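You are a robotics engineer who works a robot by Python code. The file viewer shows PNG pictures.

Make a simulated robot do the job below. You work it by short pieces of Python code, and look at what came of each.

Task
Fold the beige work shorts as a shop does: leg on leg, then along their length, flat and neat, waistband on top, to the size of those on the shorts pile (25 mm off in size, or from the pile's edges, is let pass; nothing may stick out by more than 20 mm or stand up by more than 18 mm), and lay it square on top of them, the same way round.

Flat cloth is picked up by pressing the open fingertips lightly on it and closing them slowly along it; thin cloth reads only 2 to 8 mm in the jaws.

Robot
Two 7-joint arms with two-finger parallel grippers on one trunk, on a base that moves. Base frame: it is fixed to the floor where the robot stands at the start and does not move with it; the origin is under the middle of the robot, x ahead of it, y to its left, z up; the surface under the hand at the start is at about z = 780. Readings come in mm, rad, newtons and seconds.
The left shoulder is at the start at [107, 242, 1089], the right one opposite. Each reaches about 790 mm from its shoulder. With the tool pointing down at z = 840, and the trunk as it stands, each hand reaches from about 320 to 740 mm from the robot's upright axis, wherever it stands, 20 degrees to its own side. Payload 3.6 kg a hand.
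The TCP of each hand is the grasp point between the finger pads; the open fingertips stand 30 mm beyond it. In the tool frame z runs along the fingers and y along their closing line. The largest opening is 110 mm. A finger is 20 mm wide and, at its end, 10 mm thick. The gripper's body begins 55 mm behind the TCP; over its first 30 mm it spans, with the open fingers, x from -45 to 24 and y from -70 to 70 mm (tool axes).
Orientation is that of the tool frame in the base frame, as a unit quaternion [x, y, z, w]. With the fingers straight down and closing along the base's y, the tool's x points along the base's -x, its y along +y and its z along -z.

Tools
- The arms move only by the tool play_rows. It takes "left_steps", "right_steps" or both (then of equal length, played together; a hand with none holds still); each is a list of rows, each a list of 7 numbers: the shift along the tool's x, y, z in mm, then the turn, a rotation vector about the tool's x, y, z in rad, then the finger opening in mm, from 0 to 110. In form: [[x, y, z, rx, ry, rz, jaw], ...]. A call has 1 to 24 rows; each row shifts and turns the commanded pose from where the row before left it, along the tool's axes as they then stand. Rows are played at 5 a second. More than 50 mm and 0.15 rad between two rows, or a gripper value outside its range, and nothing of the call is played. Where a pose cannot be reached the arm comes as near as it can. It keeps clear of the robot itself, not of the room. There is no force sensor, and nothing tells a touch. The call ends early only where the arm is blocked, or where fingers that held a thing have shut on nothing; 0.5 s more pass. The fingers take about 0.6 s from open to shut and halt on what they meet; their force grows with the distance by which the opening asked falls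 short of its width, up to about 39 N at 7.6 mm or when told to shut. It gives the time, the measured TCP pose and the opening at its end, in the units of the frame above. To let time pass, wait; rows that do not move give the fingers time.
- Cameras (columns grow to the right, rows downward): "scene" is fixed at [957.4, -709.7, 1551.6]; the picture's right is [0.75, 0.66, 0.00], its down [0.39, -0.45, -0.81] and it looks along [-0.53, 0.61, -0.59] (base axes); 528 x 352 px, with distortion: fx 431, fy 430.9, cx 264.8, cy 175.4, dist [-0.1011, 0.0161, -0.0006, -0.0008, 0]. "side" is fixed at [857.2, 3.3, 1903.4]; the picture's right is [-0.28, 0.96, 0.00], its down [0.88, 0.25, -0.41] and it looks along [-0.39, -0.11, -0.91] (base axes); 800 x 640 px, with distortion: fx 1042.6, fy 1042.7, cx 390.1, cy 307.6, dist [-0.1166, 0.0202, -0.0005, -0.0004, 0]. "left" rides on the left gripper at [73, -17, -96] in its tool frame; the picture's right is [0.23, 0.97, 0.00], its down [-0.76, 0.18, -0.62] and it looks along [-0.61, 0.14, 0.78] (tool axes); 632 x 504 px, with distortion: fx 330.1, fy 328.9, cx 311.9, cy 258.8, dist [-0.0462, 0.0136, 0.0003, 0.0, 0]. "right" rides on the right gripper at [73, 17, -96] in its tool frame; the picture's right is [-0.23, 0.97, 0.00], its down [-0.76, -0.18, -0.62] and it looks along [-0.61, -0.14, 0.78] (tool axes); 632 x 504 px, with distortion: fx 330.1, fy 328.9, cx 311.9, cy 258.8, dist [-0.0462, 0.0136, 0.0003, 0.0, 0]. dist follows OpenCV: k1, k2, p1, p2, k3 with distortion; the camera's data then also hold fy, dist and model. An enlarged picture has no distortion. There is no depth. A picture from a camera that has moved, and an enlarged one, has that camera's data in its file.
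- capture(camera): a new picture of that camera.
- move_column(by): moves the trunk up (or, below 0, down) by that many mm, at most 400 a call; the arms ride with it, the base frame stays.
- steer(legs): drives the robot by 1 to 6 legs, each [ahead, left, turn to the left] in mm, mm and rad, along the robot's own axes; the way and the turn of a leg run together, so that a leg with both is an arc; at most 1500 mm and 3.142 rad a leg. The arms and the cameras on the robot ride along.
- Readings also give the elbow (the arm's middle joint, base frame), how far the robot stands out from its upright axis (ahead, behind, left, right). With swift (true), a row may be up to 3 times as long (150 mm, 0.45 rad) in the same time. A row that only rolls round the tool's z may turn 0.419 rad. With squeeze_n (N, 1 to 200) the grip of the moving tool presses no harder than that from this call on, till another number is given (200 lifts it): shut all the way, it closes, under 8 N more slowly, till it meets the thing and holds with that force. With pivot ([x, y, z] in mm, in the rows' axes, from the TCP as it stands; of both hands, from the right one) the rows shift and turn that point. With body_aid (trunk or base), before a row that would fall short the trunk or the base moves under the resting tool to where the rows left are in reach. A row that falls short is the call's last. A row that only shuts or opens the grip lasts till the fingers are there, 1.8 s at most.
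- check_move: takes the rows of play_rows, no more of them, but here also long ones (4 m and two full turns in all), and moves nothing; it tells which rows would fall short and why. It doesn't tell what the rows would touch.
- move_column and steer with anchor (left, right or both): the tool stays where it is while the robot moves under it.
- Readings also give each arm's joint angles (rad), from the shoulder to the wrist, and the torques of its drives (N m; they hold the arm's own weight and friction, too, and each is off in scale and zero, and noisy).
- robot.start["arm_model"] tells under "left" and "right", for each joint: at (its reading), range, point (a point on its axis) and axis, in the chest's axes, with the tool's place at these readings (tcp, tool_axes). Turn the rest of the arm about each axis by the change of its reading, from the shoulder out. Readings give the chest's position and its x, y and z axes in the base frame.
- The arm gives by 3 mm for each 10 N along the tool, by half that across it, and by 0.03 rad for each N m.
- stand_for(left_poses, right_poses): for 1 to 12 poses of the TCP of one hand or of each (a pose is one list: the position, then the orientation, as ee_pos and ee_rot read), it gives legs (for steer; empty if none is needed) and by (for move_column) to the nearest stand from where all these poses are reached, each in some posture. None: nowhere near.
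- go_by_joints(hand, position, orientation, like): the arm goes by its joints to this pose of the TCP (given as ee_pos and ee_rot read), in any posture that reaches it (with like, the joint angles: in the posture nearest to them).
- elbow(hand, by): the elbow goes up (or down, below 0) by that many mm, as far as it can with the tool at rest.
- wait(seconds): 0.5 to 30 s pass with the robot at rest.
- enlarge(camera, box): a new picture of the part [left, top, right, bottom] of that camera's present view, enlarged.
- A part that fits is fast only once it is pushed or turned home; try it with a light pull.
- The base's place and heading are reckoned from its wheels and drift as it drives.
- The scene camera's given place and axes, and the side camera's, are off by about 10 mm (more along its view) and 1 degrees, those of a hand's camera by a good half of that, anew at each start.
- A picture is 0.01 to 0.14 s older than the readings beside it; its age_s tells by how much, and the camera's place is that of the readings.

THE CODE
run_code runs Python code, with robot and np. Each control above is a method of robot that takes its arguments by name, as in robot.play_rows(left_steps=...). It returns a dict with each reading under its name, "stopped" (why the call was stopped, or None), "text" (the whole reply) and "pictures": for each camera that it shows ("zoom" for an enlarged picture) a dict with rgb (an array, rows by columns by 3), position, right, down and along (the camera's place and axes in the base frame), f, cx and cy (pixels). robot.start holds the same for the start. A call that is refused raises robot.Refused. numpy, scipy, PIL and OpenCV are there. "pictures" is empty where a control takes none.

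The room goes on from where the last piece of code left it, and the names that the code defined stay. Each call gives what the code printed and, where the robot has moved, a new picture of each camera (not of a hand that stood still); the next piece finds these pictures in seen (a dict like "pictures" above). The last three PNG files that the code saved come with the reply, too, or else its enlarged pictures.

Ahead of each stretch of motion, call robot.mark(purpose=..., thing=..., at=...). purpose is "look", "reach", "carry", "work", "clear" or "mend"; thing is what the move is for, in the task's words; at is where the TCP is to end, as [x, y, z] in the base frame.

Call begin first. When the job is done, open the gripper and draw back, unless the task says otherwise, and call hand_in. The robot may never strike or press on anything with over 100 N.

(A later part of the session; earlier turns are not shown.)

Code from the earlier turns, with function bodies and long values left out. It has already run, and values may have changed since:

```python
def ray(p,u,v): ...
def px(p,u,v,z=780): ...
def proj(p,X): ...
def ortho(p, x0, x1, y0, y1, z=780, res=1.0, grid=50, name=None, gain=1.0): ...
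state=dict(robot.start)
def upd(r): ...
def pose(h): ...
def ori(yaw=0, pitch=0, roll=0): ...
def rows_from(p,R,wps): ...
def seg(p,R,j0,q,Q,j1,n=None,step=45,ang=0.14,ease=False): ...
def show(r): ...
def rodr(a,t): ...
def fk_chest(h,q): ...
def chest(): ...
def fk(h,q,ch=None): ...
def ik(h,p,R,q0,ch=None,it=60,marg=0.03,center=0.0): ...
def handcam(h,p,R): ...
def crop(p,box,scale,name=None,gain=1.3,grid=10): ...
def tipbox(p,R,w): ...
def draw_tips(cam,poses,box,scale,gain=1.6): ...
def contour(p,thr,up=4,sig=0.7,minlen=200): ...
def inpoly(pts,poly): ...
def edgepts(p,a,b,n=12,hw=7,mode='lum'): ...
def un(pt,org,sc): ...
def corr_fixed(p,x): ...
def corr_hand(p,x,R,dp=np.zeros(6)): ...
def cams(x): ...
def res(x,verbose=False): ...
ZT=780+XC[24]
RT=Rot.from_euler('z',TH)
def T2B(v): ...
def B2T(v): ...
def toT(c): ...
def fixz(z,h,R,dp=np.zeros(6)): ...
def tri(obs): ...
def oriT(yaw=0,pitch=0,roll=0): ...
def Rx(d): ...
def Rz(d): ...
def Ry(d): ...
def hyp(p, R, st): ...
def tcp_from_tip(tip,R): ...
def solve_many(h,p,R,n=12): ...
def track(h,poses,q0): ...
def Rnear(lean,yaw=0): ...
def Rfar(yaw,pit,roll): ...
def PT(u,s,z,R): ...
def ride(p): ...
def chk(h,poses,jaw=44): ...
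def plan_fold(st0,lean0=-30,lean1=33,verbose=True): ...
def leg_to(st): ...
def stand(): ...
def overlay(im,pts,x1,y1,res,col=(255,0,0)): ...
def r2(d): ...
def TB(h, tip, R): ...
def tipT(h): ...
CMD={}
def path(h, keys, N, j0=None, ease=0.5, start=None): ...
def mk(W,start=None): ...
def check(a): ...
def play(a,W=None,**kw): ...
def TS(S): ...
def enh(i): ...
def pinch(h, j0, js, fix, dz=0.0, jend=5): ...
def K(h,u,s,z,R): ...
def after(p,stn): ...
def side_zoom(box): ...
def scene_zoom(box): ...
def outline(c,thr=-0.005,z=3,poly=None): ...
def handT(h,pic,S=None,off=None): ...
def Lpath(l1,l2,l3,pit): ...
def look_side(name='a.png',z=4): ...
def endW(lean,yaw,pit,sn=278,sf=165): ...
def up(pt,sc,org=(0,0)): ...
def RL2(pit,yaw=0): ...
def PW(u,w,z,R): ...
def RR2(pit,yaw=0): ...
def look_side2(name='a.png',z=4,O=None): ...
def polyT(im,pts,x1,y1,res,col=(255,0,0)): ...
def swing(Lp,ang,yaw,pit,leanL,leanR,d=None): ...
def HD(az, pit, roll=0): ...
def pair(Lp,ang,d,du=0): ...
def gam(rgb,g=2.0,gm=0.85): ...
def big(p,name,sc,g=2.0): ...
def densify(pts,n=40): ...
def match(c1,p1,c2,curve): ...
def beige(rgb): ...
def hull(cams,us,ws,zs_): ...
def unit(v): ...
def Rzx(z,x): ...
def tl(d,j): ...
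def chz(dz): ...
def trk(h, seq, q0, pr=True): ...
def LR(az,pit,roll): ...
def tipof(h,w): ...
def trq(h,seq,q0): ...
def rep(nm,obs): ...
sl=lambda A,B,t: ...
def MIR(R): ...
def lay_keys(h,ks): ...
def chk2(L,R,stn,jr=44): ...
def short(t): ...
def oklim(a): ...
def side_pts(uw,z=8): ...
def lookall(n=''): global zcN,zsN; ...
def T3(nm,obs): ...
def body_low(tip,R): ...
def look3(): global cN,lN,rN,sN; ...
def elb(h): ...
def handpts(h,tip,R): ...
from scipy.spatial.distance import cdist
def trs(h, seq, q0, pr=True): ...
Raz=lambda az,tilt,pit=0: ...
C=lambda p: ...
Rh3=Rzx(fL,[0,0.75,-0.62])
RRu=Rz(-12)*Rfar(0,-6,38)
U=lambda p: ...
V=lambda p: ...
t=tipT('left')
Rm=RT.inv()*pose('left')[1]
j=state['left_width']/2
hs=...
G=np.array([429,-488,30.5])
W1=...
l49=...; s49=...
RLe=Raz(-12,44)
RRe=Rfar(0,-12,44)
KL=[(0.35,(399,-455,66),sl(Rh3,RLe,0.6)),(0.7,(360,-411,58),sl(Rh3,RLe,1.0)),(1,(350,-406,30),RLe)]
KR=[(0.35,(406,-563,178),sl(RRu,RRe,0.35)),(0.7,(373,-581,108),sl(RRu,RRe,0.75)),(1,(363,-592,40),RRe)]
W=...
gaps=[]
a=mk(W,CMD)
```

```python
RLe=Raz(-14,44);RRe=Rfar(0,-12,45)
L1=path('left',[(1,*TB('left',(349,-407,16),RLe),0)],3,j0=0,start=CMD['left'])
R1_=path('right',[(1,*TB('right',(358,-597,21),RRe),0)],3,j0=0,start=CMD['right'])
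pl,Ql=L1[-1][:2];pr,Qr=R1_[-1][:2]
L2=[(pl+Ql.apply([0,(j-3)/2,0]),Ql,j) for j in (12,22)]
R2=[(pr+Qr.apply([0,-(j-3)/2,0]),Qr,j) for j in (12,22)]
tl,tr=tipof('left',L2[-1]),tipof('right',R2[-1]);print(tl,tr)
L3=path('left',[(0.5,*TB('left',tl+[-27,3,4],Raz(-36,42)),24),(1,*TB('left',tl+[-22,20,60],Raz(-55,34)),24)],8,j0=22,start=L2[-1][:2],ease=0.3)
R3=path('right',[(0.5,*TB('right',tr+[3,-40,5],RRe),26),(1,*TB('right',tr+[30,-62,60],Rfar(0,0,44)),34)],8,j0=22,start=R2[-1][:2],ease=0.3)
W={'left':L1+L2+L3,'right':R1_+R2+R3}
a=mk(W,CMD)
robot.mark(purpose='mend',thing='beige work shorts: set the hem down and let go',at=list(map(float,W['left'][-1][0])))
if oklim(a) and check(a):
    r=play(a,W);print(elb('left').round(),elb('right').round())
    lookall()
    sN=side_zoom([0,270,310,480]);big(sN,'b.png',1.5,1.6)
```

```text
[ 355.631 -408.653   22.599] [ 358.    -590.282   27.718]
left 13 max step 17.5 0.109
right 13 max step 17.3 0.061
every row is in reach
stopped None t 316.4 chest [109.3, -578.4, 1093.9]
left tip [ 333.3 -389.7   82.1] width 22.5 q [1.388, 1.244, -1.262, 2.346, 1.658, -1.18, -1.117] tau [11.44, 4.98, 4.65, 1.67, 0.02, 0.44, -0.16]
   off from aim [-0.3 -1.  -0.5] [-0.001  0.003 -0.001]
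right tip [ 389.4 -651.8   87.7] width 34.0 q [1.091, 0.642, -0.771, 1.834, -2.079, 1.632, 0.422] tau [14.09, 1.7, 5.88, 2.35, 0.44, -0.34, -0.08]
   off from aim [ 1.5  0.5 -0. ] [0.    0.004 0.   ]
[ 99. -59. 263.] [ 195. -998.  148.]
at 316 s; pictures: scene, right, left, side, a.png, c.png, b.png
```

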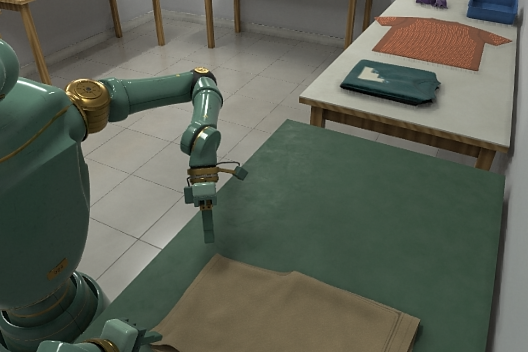

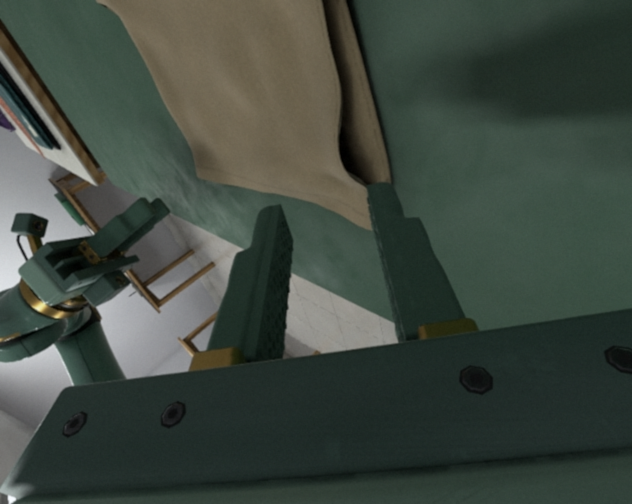

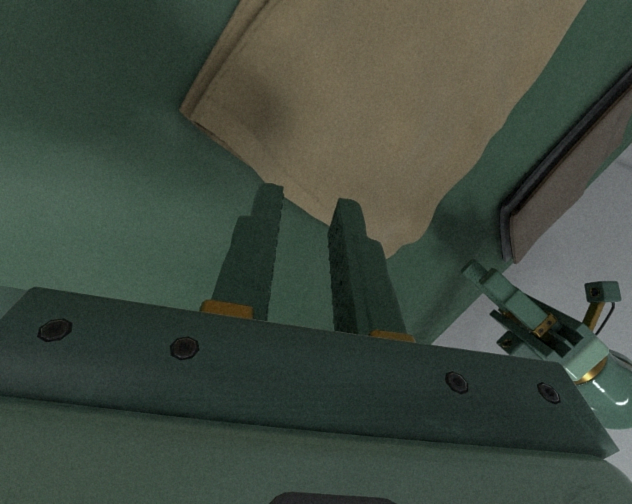

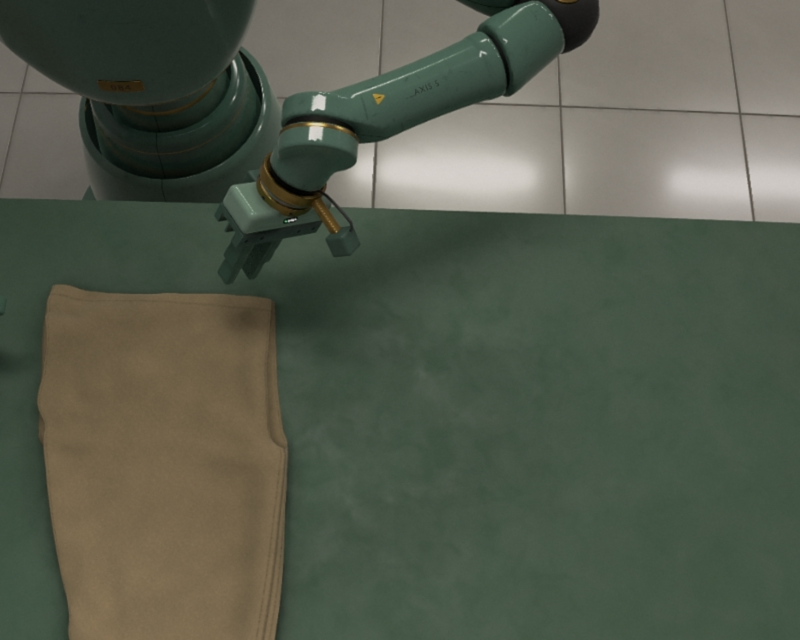

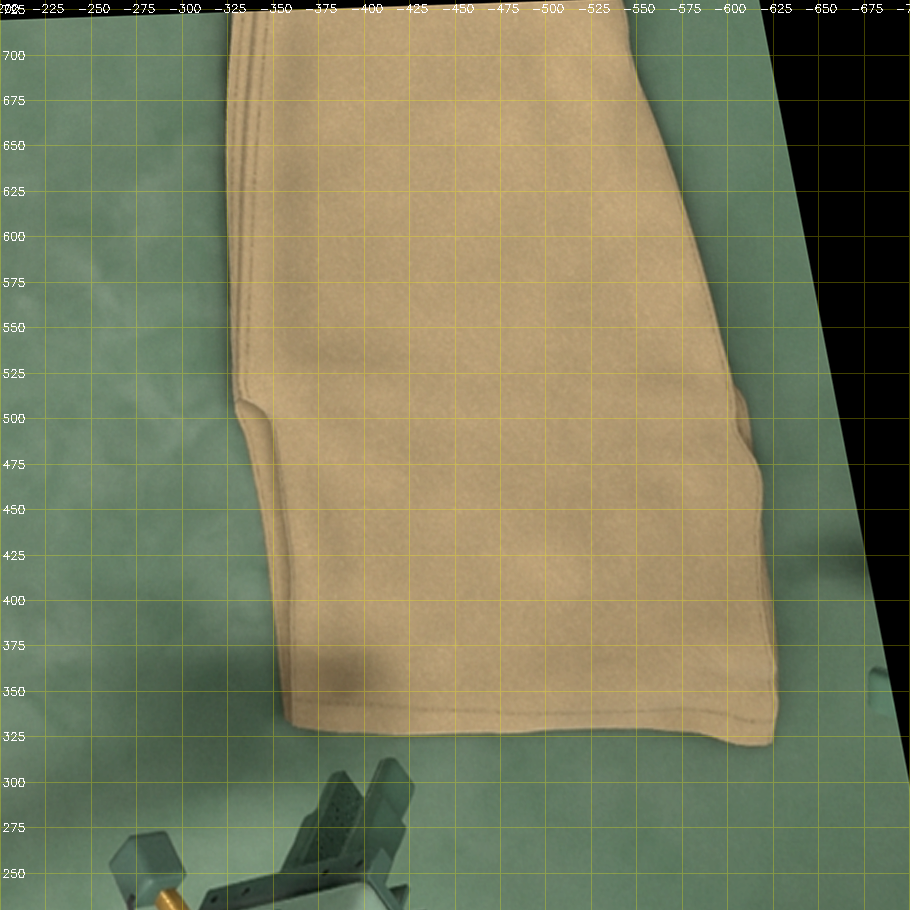

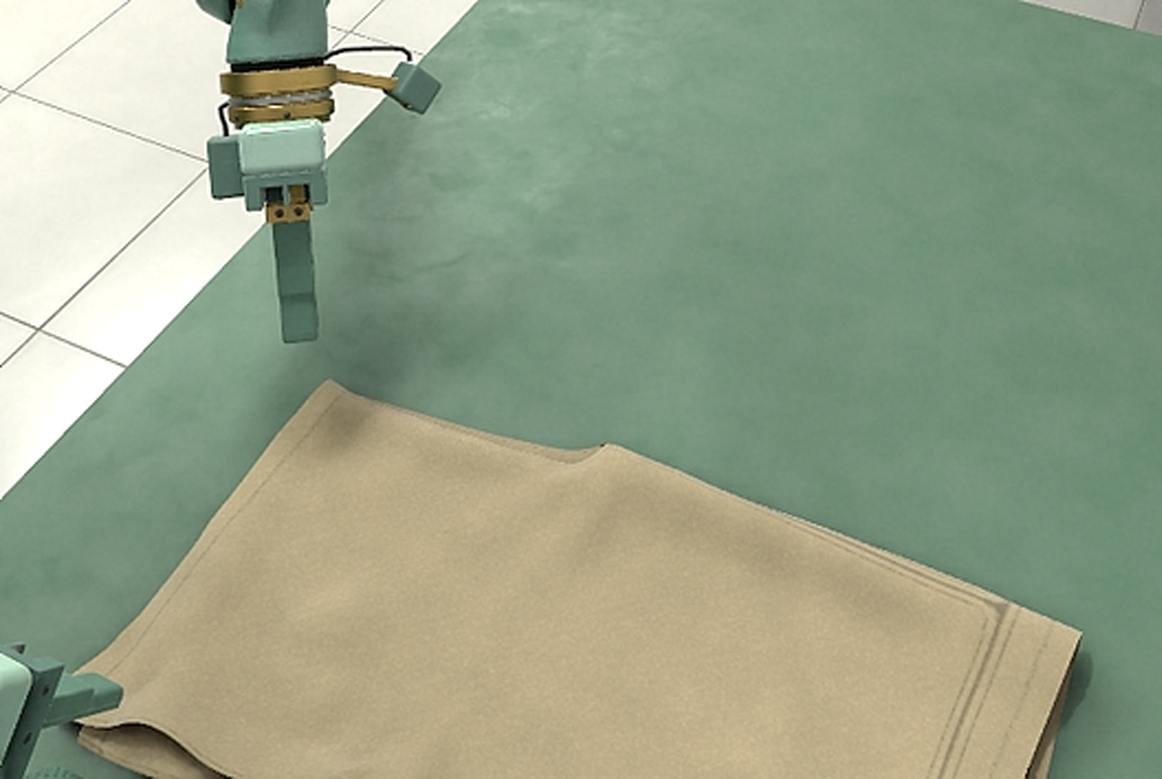

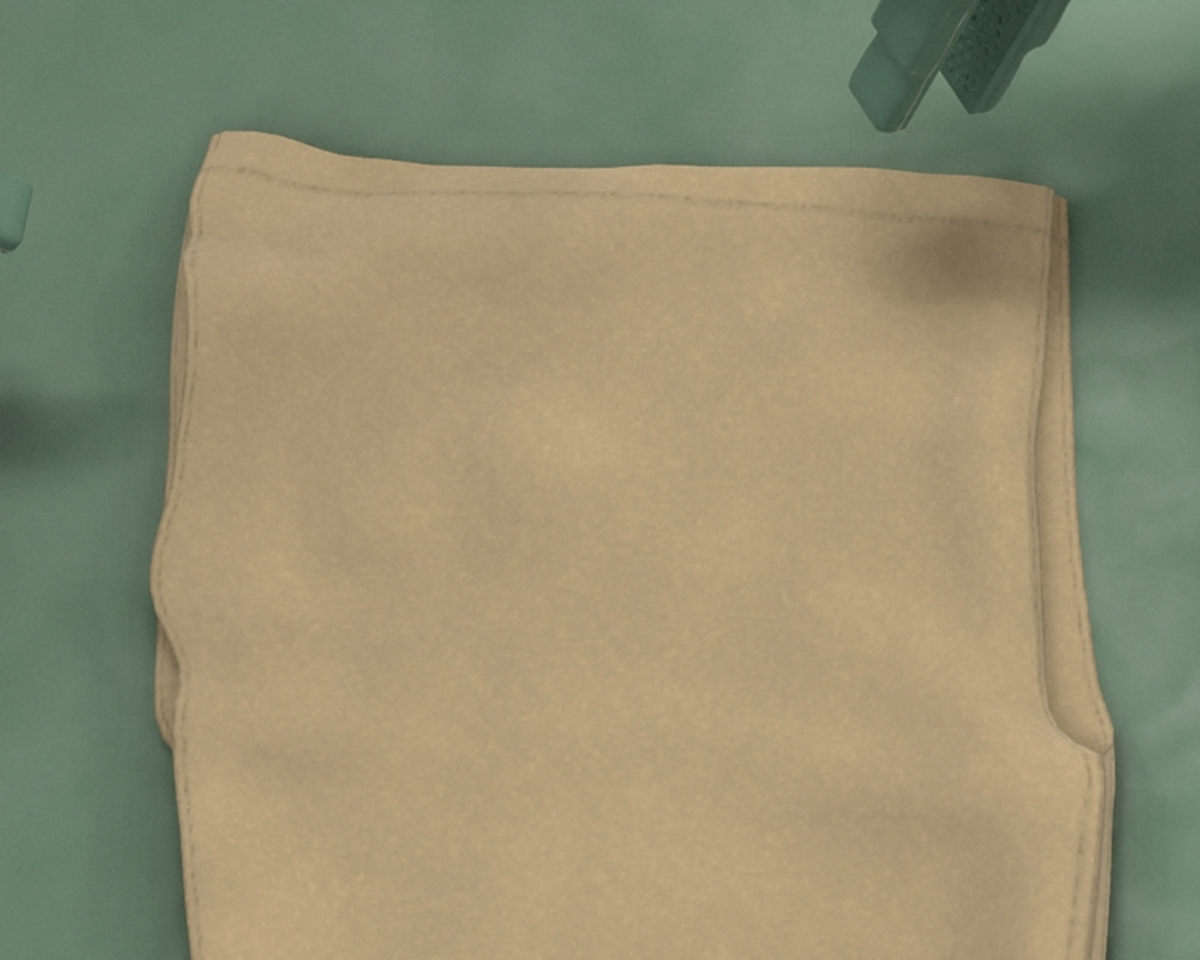

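```python
stn=(4,-440,0)
S0=tuple(stand());print(S0)
def rideT(h,stn):
    s0=stand();return Rz(stn[2]-s0[2]).apply(tipT(h)-[s0[0],s0[1],0])+[stn[0],stn[1],0]
print(rideT('left',stn).round(),rideT('right',stn).round())
trs('right',[('pre',(715,-585,60),Rz(-8)*Rfar(0,28,40),stn),('g',(755,-528,12),Rz(-8)*Rfar(0,30,38),stn),('pl',(782,-470,17),Rz(4)*Rfar(0,32,45),stn)],state['right_joint angles'])
trs('left',[('pre',(720,-330,90),Rfar(0,28,-30),stn),('s',(772,-425,32),Rfar(0,30,-30),stn),('e',(772,-290,12),Rfar(0,28,-5),stn),('c',(530,-325,10),Rfar(0,5,0),stn)],state['left_joint angles'])
print(cdist(handpts('right',(782,-470,17),Rz(4)*Rfar(0,32,45)),handpts('left',(772,-425,32),Rfar(0,30,-30))).min())
print(leg_to(stn))
```

```text
(np.float64(-127.2), np.float64(-586.3), np.float64(0.2))
[ 465. -245.   82.] [ 520. -507.   88.]
pre     [ 1.24  0.62 -0.95  1.42 -2.25  1.07  0.62] worst 0 elbow [ 349. -844.  176.] wrist [ 597. -700.  210.]
g       [ 1.31  0.4  -1.1   1.12 -2.26  0.89  0.67] worst 0 elbow [ 382. -780.  175.] wrist [ 632. -635.  164.]
pl      [ 1.39  0.16 -1.06  0.64 -1.75  0.84  0.04] worst 0 elbow [ 405. -706.  192.] wrist [ 677. -615.  150.]
pre     [ 1.49  0.52 -1.18  1.34  1.58 -1.19 -1.94] worst 0 elbow [386. -68. 226.] wrist [ 616. -242.  257.]
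s       [ 1.47  0.11 -1.18  0.8   1.43 -0.99 -2.14] worst 0 elbow [ 412. -192.  211.] wrist [ 661. -339.  196.]
e       [ 1.52  0.25 -1.29  0.86  1.36 -1.28 -2.13] worst 0 elbow [ 412. -149.  225.] wrist [ 668. -282.  205.]
c       [ 1.54  0.51 -1.47  1.77  1.85 -1.89 -1.3 ] worst 0 elbow [389. -71. 231.] wrist [ 510. -334.  228.]
10.054014143406933
[131.43835369947828, 146.10126642744663, -0.0031742014493644777]
at 316 s; pictures: none, as the robot has not moved
```

```python
robot.mark(purpose='mend',thing='beige work shorts: waistband corner of the top half',at=list(map(float,TB('right',(755,-528,12),Rz(-8)*Rfar(0,30,38))[0])))
r=upd(robot.steer(legs=[leg_to((3,-440,0))]));print(r['stopped'],stand(),tipT('left').round(1),tipT('right').round(1))
for h in('left','right'):CMD[h]=pose(h)
Rw=Rz(-8)*Rfar(0,28,40);Rlw=Rfar(0,28,-30)
W={'right':path('right',[(0.5,*TB('right',(630,-560,85),Rz(-4)*Rfar(0,15,42)),36),(1,*TB('right',(728,-572,50),Rw),36)],12,start=CMD['right']),
   'left':path('left',[(1,*TB('left',(735,-335,100),Rlw),0)],12,start=CMD['left'])}
a=mk(W,CMD)
if r['stopped'] is None and oklim(a) and check(a):
    r=play(a,W);print(elb('left').round(),elb('right').round())
    r50=handT('right',robot.enlarge(camera='right',box=[130,0,480,280])['pictures']['zoom']);big(r50,'a.png',1.8,2.0)
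    l50=handT('left',robot.enlarge(camera='left',box=[130,0,560,340])['pictures']['zoom']);big(l50,'b.png',1.8,2.0)
```

```text
None [   6.4 -440.9    0.1] [ 464.4 -243.8   83.1] [ 519.4 -506.8   87.8]
right 12 max step 22.6 0.065
left 12 max step 30.0 0.058
every row is in reach
stopped None t 321.6 chest [200.6, -403.9, 1093.8]
right tip [ 728.4 -571.2   49.7] width 34.0 q [1.157, 0.478, -0.75, 1.332, -2.393, 1.192, 0.473] tau [17.29, 1.86, 5.61, 4.08, 0.08, -0.64, -0.04]
   off from aim [ 0.6  0.7 -0.2] [-0.     0.004  0.006]
left tip [ 735.8 -334.3  100.2] width 0.0 q [1.527, 0.471, -1.189, 1.253, 1.607, -1.19, -1.976] tau [23.59, 0.95, 4.52, 3.24, -0.06, 0.66, -0.14]
   off from aim [0.7 0.7 0.2] [-0.003  0.     0.006]
[395. -81. 235.] [ 353. -808.  148.]
at 322 s; pictures: scene, right, left, side, a.png, b.png
```

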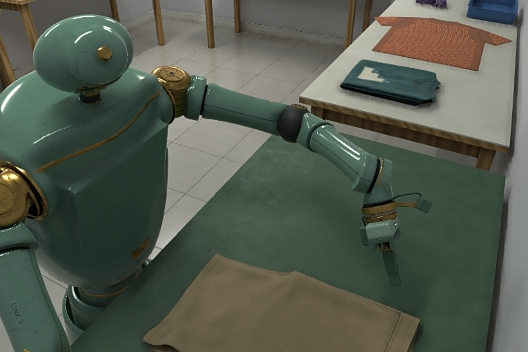

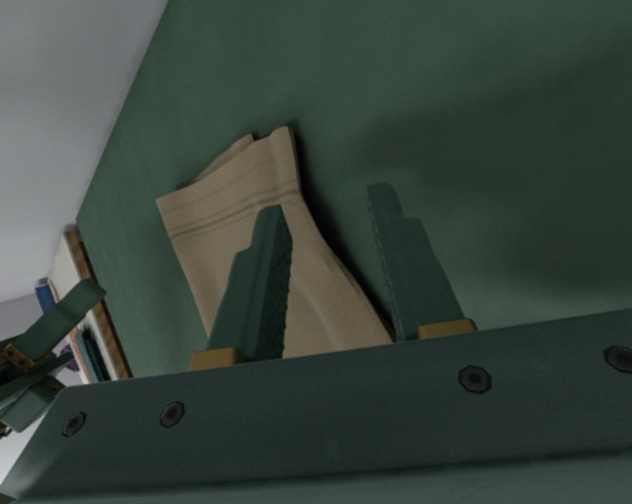

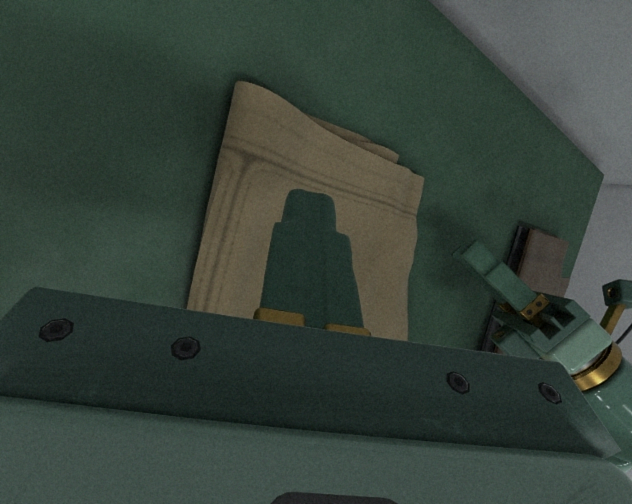

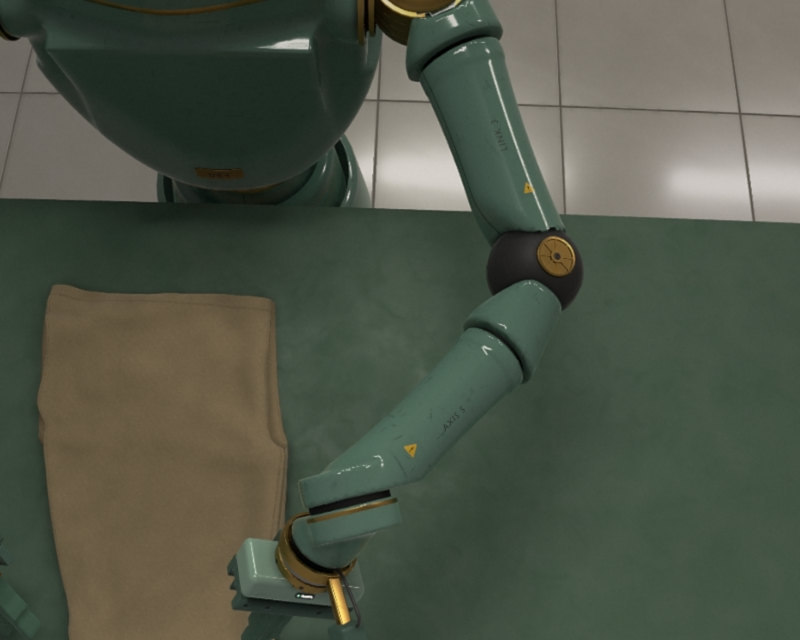

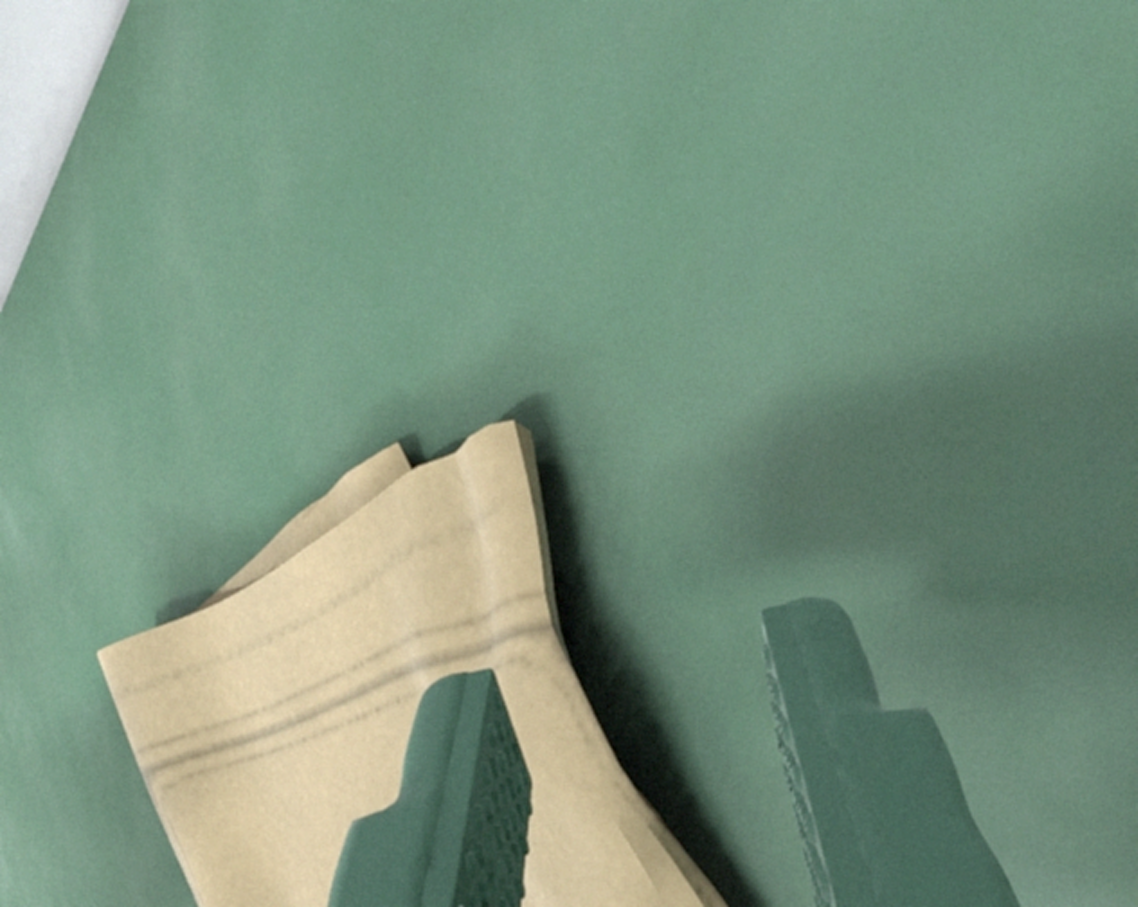

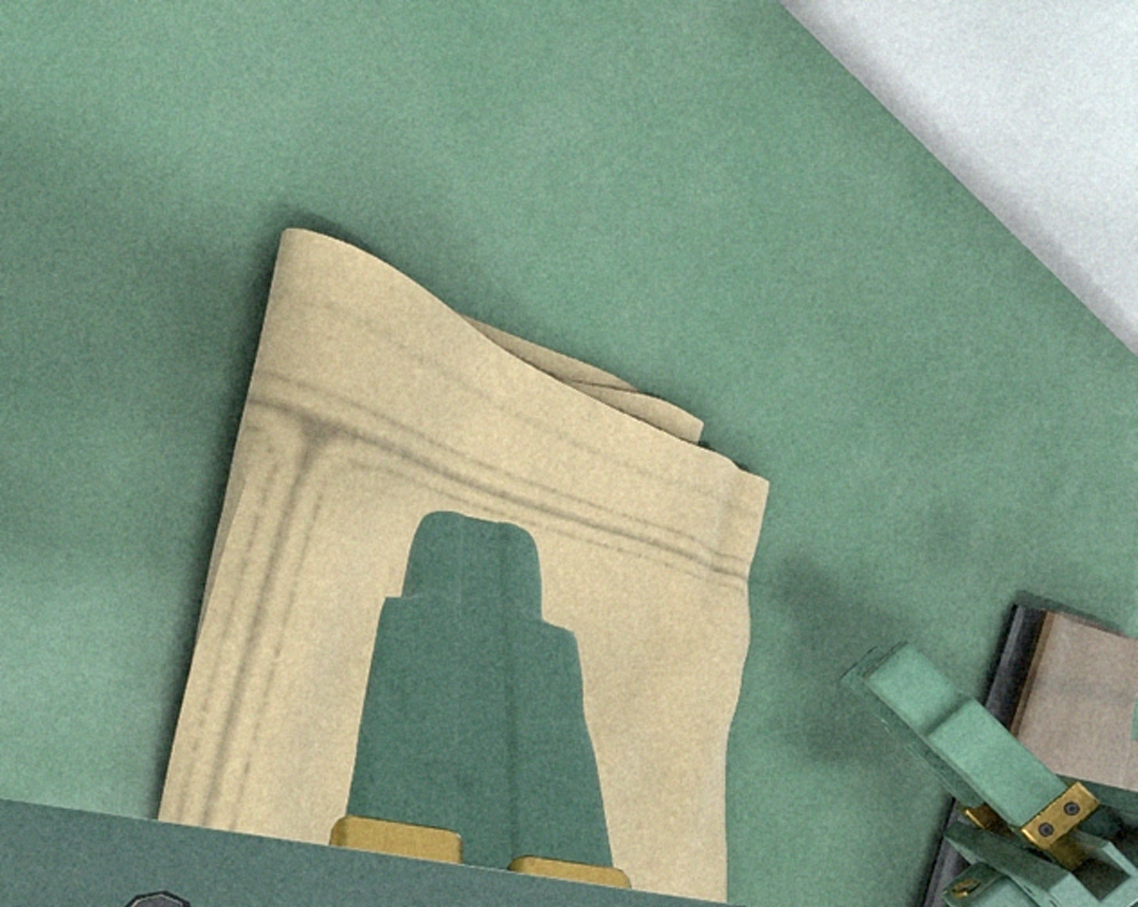

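```python
U=lambda p:up(p,1.8)
T3('A corner',[(r50,U((515,421))),(l50,U((769,484)))])
T3('B corner',[(r50,U((399,443))),(l50,U((703,423)))])
T3('A seam end',[(r50,U((552,628))),(l50,U((748,578)))])
T3('A kink',[(r50,U((457,452))),(l50,U((737,468)))])
T3('seam x',[(r50,U((150,772))),(l50,U((318,432)))])
print('B corner on table',px(r50,*U((399,443)),z=ZT+4).round(),px(l50,*U((703,423)),z=ZT+4).round())
for z in(3,6,10,14): print(z,'lower ply edge',[px(r50,*U(p),z=ZT+z)[:2].round() for p in[(531,432),(545,520),(560,635),(595,715),(636,790)]])
t=tipT('right');Rm=RT.inv()*pose('right')[1]
print('right up far',(t+Rm.apply([10,-17,0])).round());T3('right up far',[(r50,U((493,670))),(l50,U((905,645)))])
r50z=handT('right',robot.enlarge(camera='right',box=[240,110,360,270])['pictures']['zoom']);big(r50z,'a.png',1.8,2.4)
sN=side_zoom([0,520,160,640]);big(sN,'b.png',1.2,1.7)
```

```text
A corner [ 786. -526.   14.] [4.1, 2.0]
B corner [ 800. -486.   10.] [5.4, 3.3]
A seam end [ 749. -523.   17.] [0.6, 0.3]
A kink [ 789. -507.   13.] [5.4, 3.0]
seam x [ 760. -334.   30.] [4.1, 5.7]
B corner on table [ 805. -477.  786.] [ 799. -492.  786.]
3 lower ply edge [array([ 789., -518.]), array([ 773., -515.]), array([ 750., -509.]), array([ 732., -512.]), array([ 715., -517.])]
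6 lower ply edge [array([ 788., -521.]), array([ 772., -518.]), array([ 750., -512.]), array([ 732., -515.]), array([ 715., -520.])]
10 lower ply edge [array([ 786., -525.]), array([ 770., -522.]), array([ 749., -517.]), array([ 732., -520.]), array([ 715., -525.])]
14 lower ply edge [array([ 784., -530.]), array([ 769., -526.]), array([ 748., -521.]), array([ 732., -524.]), array([ 716., -529.])]
right up far [ 739. -562.   64.]
right up far [ 738. -562.   64.] [2.8, 1.0]
at 322 s; pictures: a.png, b.png
```

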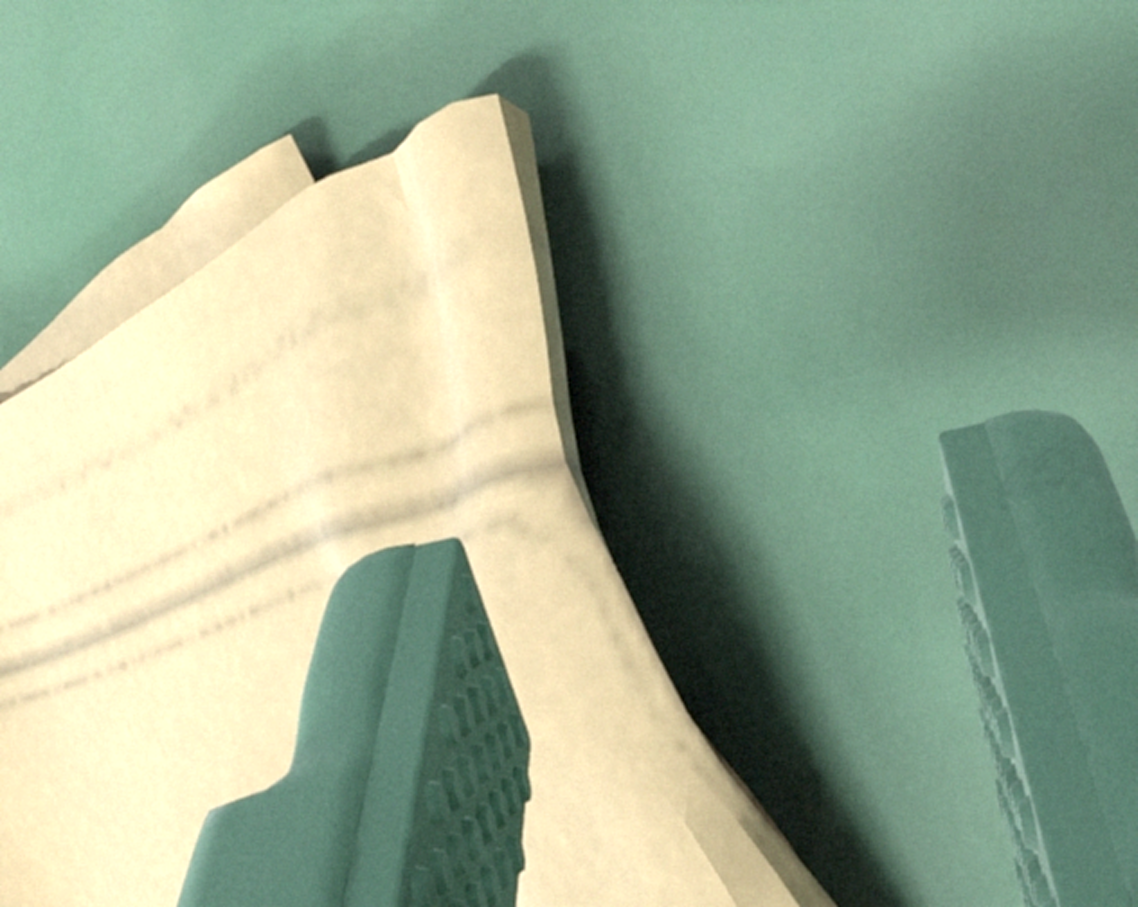

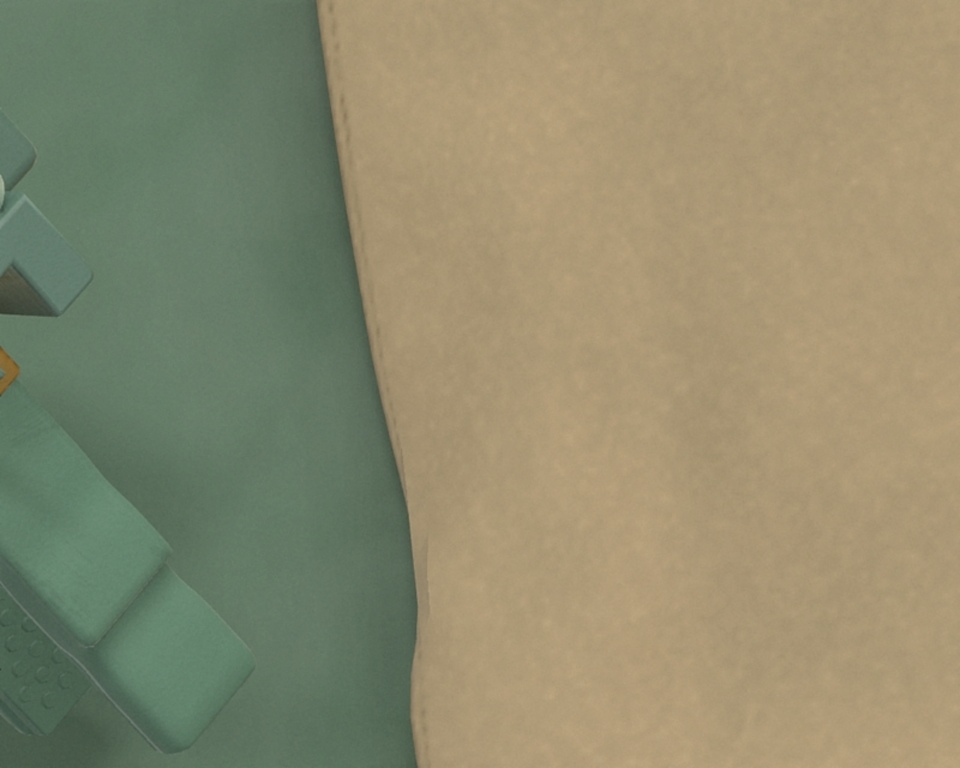

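```python
Rw2=Rz(-25)*Rfar(0,8,44);nw=Rw2.apply([0,-1,0]);print(Rw2.as_matrix().T.round(2))
cen=lambda pt,j:np.array(pt,float)+nw*j/2
print(cen((757,-510,7),30),'body',body_low(cen((757,-510,7),6),Rw2))
trk('right',[('pre',cen((748,-540,9),30),Rw2,0),('g',cen((757,-510,7),30),Rw2,0),('pl',(772,-468,15),Rz(-20)*Rfar(0,14,46),0)],state['right_joint angles'])
W={'right':path('right',[(0.5,*TB('right',cen((746,-545,11),30),Rw2),30),(0.75,*TB('right',cen((752,-527,7),30),Rw2),30),(1,*TB('right',cen((757,-510,7),30),Rw2),30)],10,start=CMD['right'],ease=0.3)}
print([(tipof('right',w)-nw*15).round(1) for w in W['right']])
a=mk(W,CMD)
if oklim(a) and check(a):
    r=play(a,W);print(elb('right').round())
    rz=handT('right',robot.enlarge(camera='right',box=[220,110,420,280])['pictures']['zoom']);big(rz,'a.png',1.8,2.2)
    lz=handT('left',robot.enlarge(camera='left',box=[340,120,520,280])['pictures']['zoom']);big(lz,'b.png',1.8,2.0)
```

```text
[[ 0.86 -0.51  0.1 ]
 [-0.3  -0.65 -0.69]
 [ 0.42  0.56 -0.71]]
[ 761.56  -500.221   17.42 ] body 16.50165036195233
pre      [ 1.31  0.31 -0.87  0.92 -2.15  1.15  0.47] err 0 0.0 worst 0 0.0 elbow [ 389. -755.  175.] wrist [ 663. -660.  178.]
g        [ 1.36  0.23 -0.94  0.81 -2.1   1.09  0.48] err 0 0.0 worst 0 0.0 elbow [ 400. -729.  186.] wrist [ 672. -630.  176.]
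pl       [ 1.37  0.15 -0.98  0.74 -2.06  0.96  0.48] err 0 0.0 worst 0 0.0 elbow [ 403. -706.  187.] wrist [ 671. -600.  165.]
[array([ 727.6, -576.2,   34.1]), array([ 732.3, -569.5,   27.9]), array([ 737.2, -561.9,   21.5]), array([ 741.9, -553.6,   15.6]), array([ 746., -545.,   11.]), array([ 749.1, -536.5,    8.3]), array([ 751.6, -528.5,    7.1]), array([ 753.6, -521.4,    6.8]), array([ 755.5, -515.2,    6.8]), array([ 757., -510.,    7.])]
right 10 max step 11.2 0.067
every row is in reach
stopped None t 324.0 chest [198.9, -405.2, 1094.2]
right tip [ 760.  -504.4   22.7] width 29.9 q [1.316, 0.188, -0.766, 0.819, -2.293, 1.204, 0.44] tau [14.15, -5.72, 0.94, 4.16, 0.78, -0.41, 0.01]
   off from aim [-1.4 -3.9  5.6] [-0.013  0.004 -0.002]
[ 397. -720.  176.]
at 324 s; pictures: scene, right, side, a.png, b.png
```

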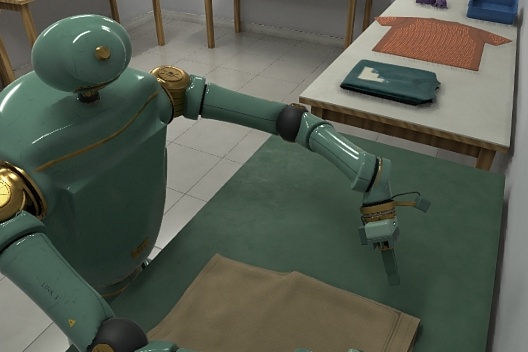

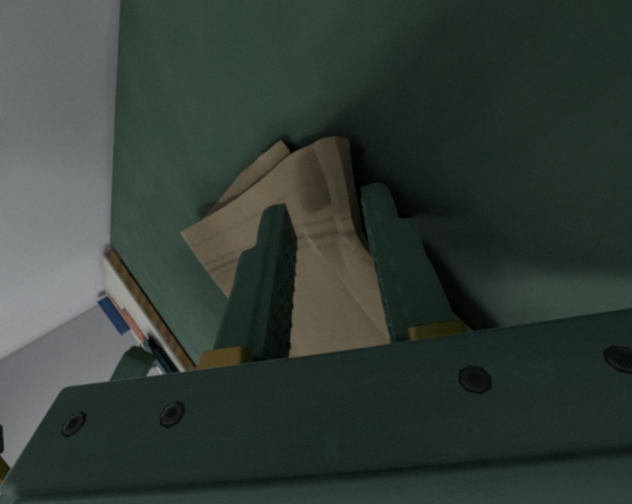

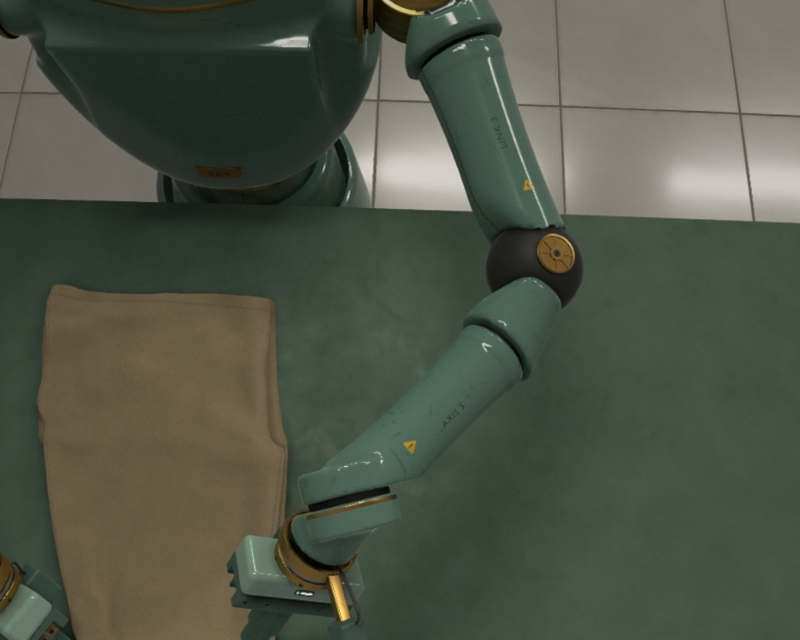

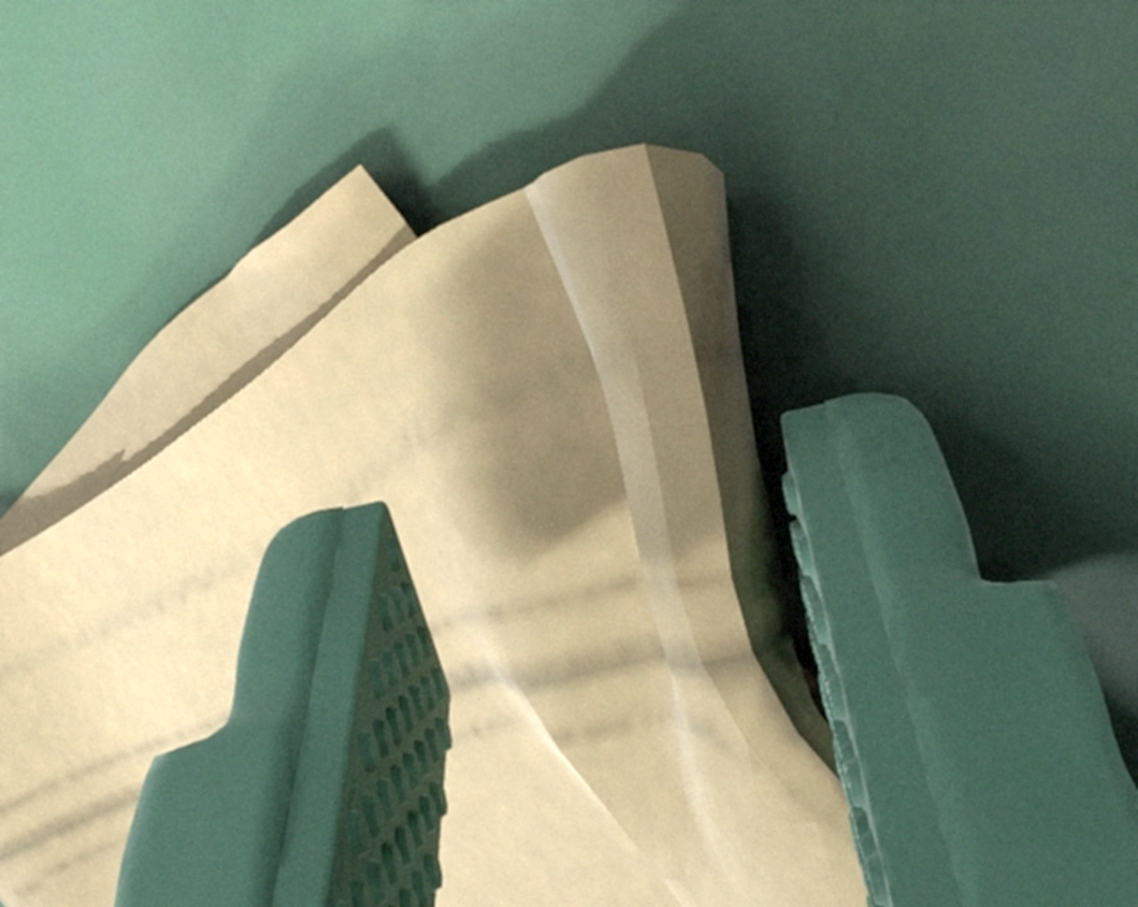

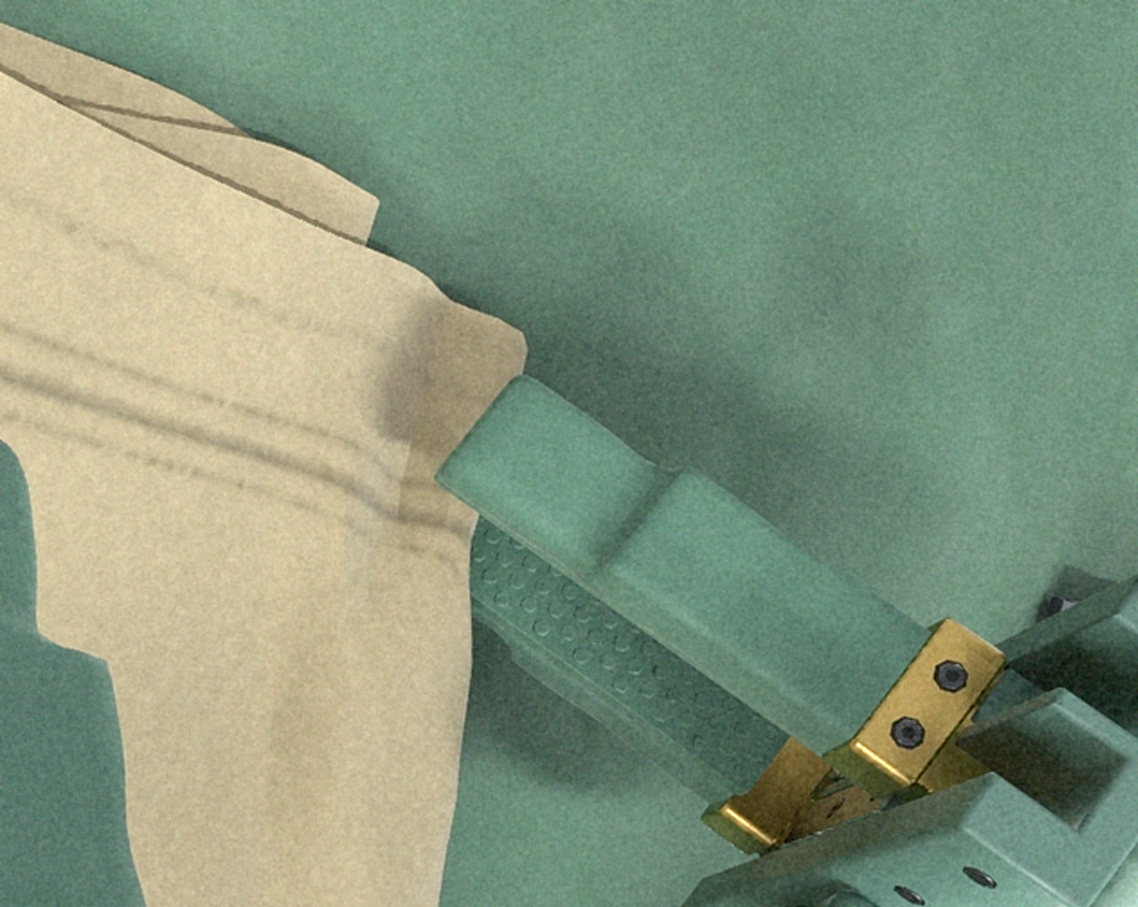

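```python
W1=path('right',[(1,*TB('right',cen((757,-503,11.3),30),Rw2),30)],3,start=CMD['right'],ease=0.2)
p1,Q1=W1[-1][:2]
W={'right':W1+[(p1+Q1.apply([0,0.7*(30-max(j,4))/2,0]),Q1,j) for j in(24,18,12,6,0,0)]}
a=mk(W,CMD)
if oklim(a):
    r=play(a,W)
    rz=handT('right',robot.enlarge(camera='right',box=[220,110,420,280])['pictures']['zoom']);big(rz,'a.png',1.8,2.2)
    lz=handT('left',robot.enlarge(camera='left',box=[340,120,520,280])['pictures']['zoom']);big(lz,'b.png',1.8,2.0)
```

```text
right 9 max step 3.0 0.0
stopped None t 326.2 chest [200.7, -403.9, 1093.8]
right tip [ 758.7 -498.2   15.1] width 2.9 q [1.297, 0.185, -0.763, 0.831, -2.29, 1.182, 0.445] tau [20.0, -0.12, 3.71, 4.44, 0.44, -0.36, -0.09]
   off from aim [-0.   0.9 -0.3] [-0.002  0.001  0.   ]
at 326 s; pictures: scene, right, side, a.png, b.png
```

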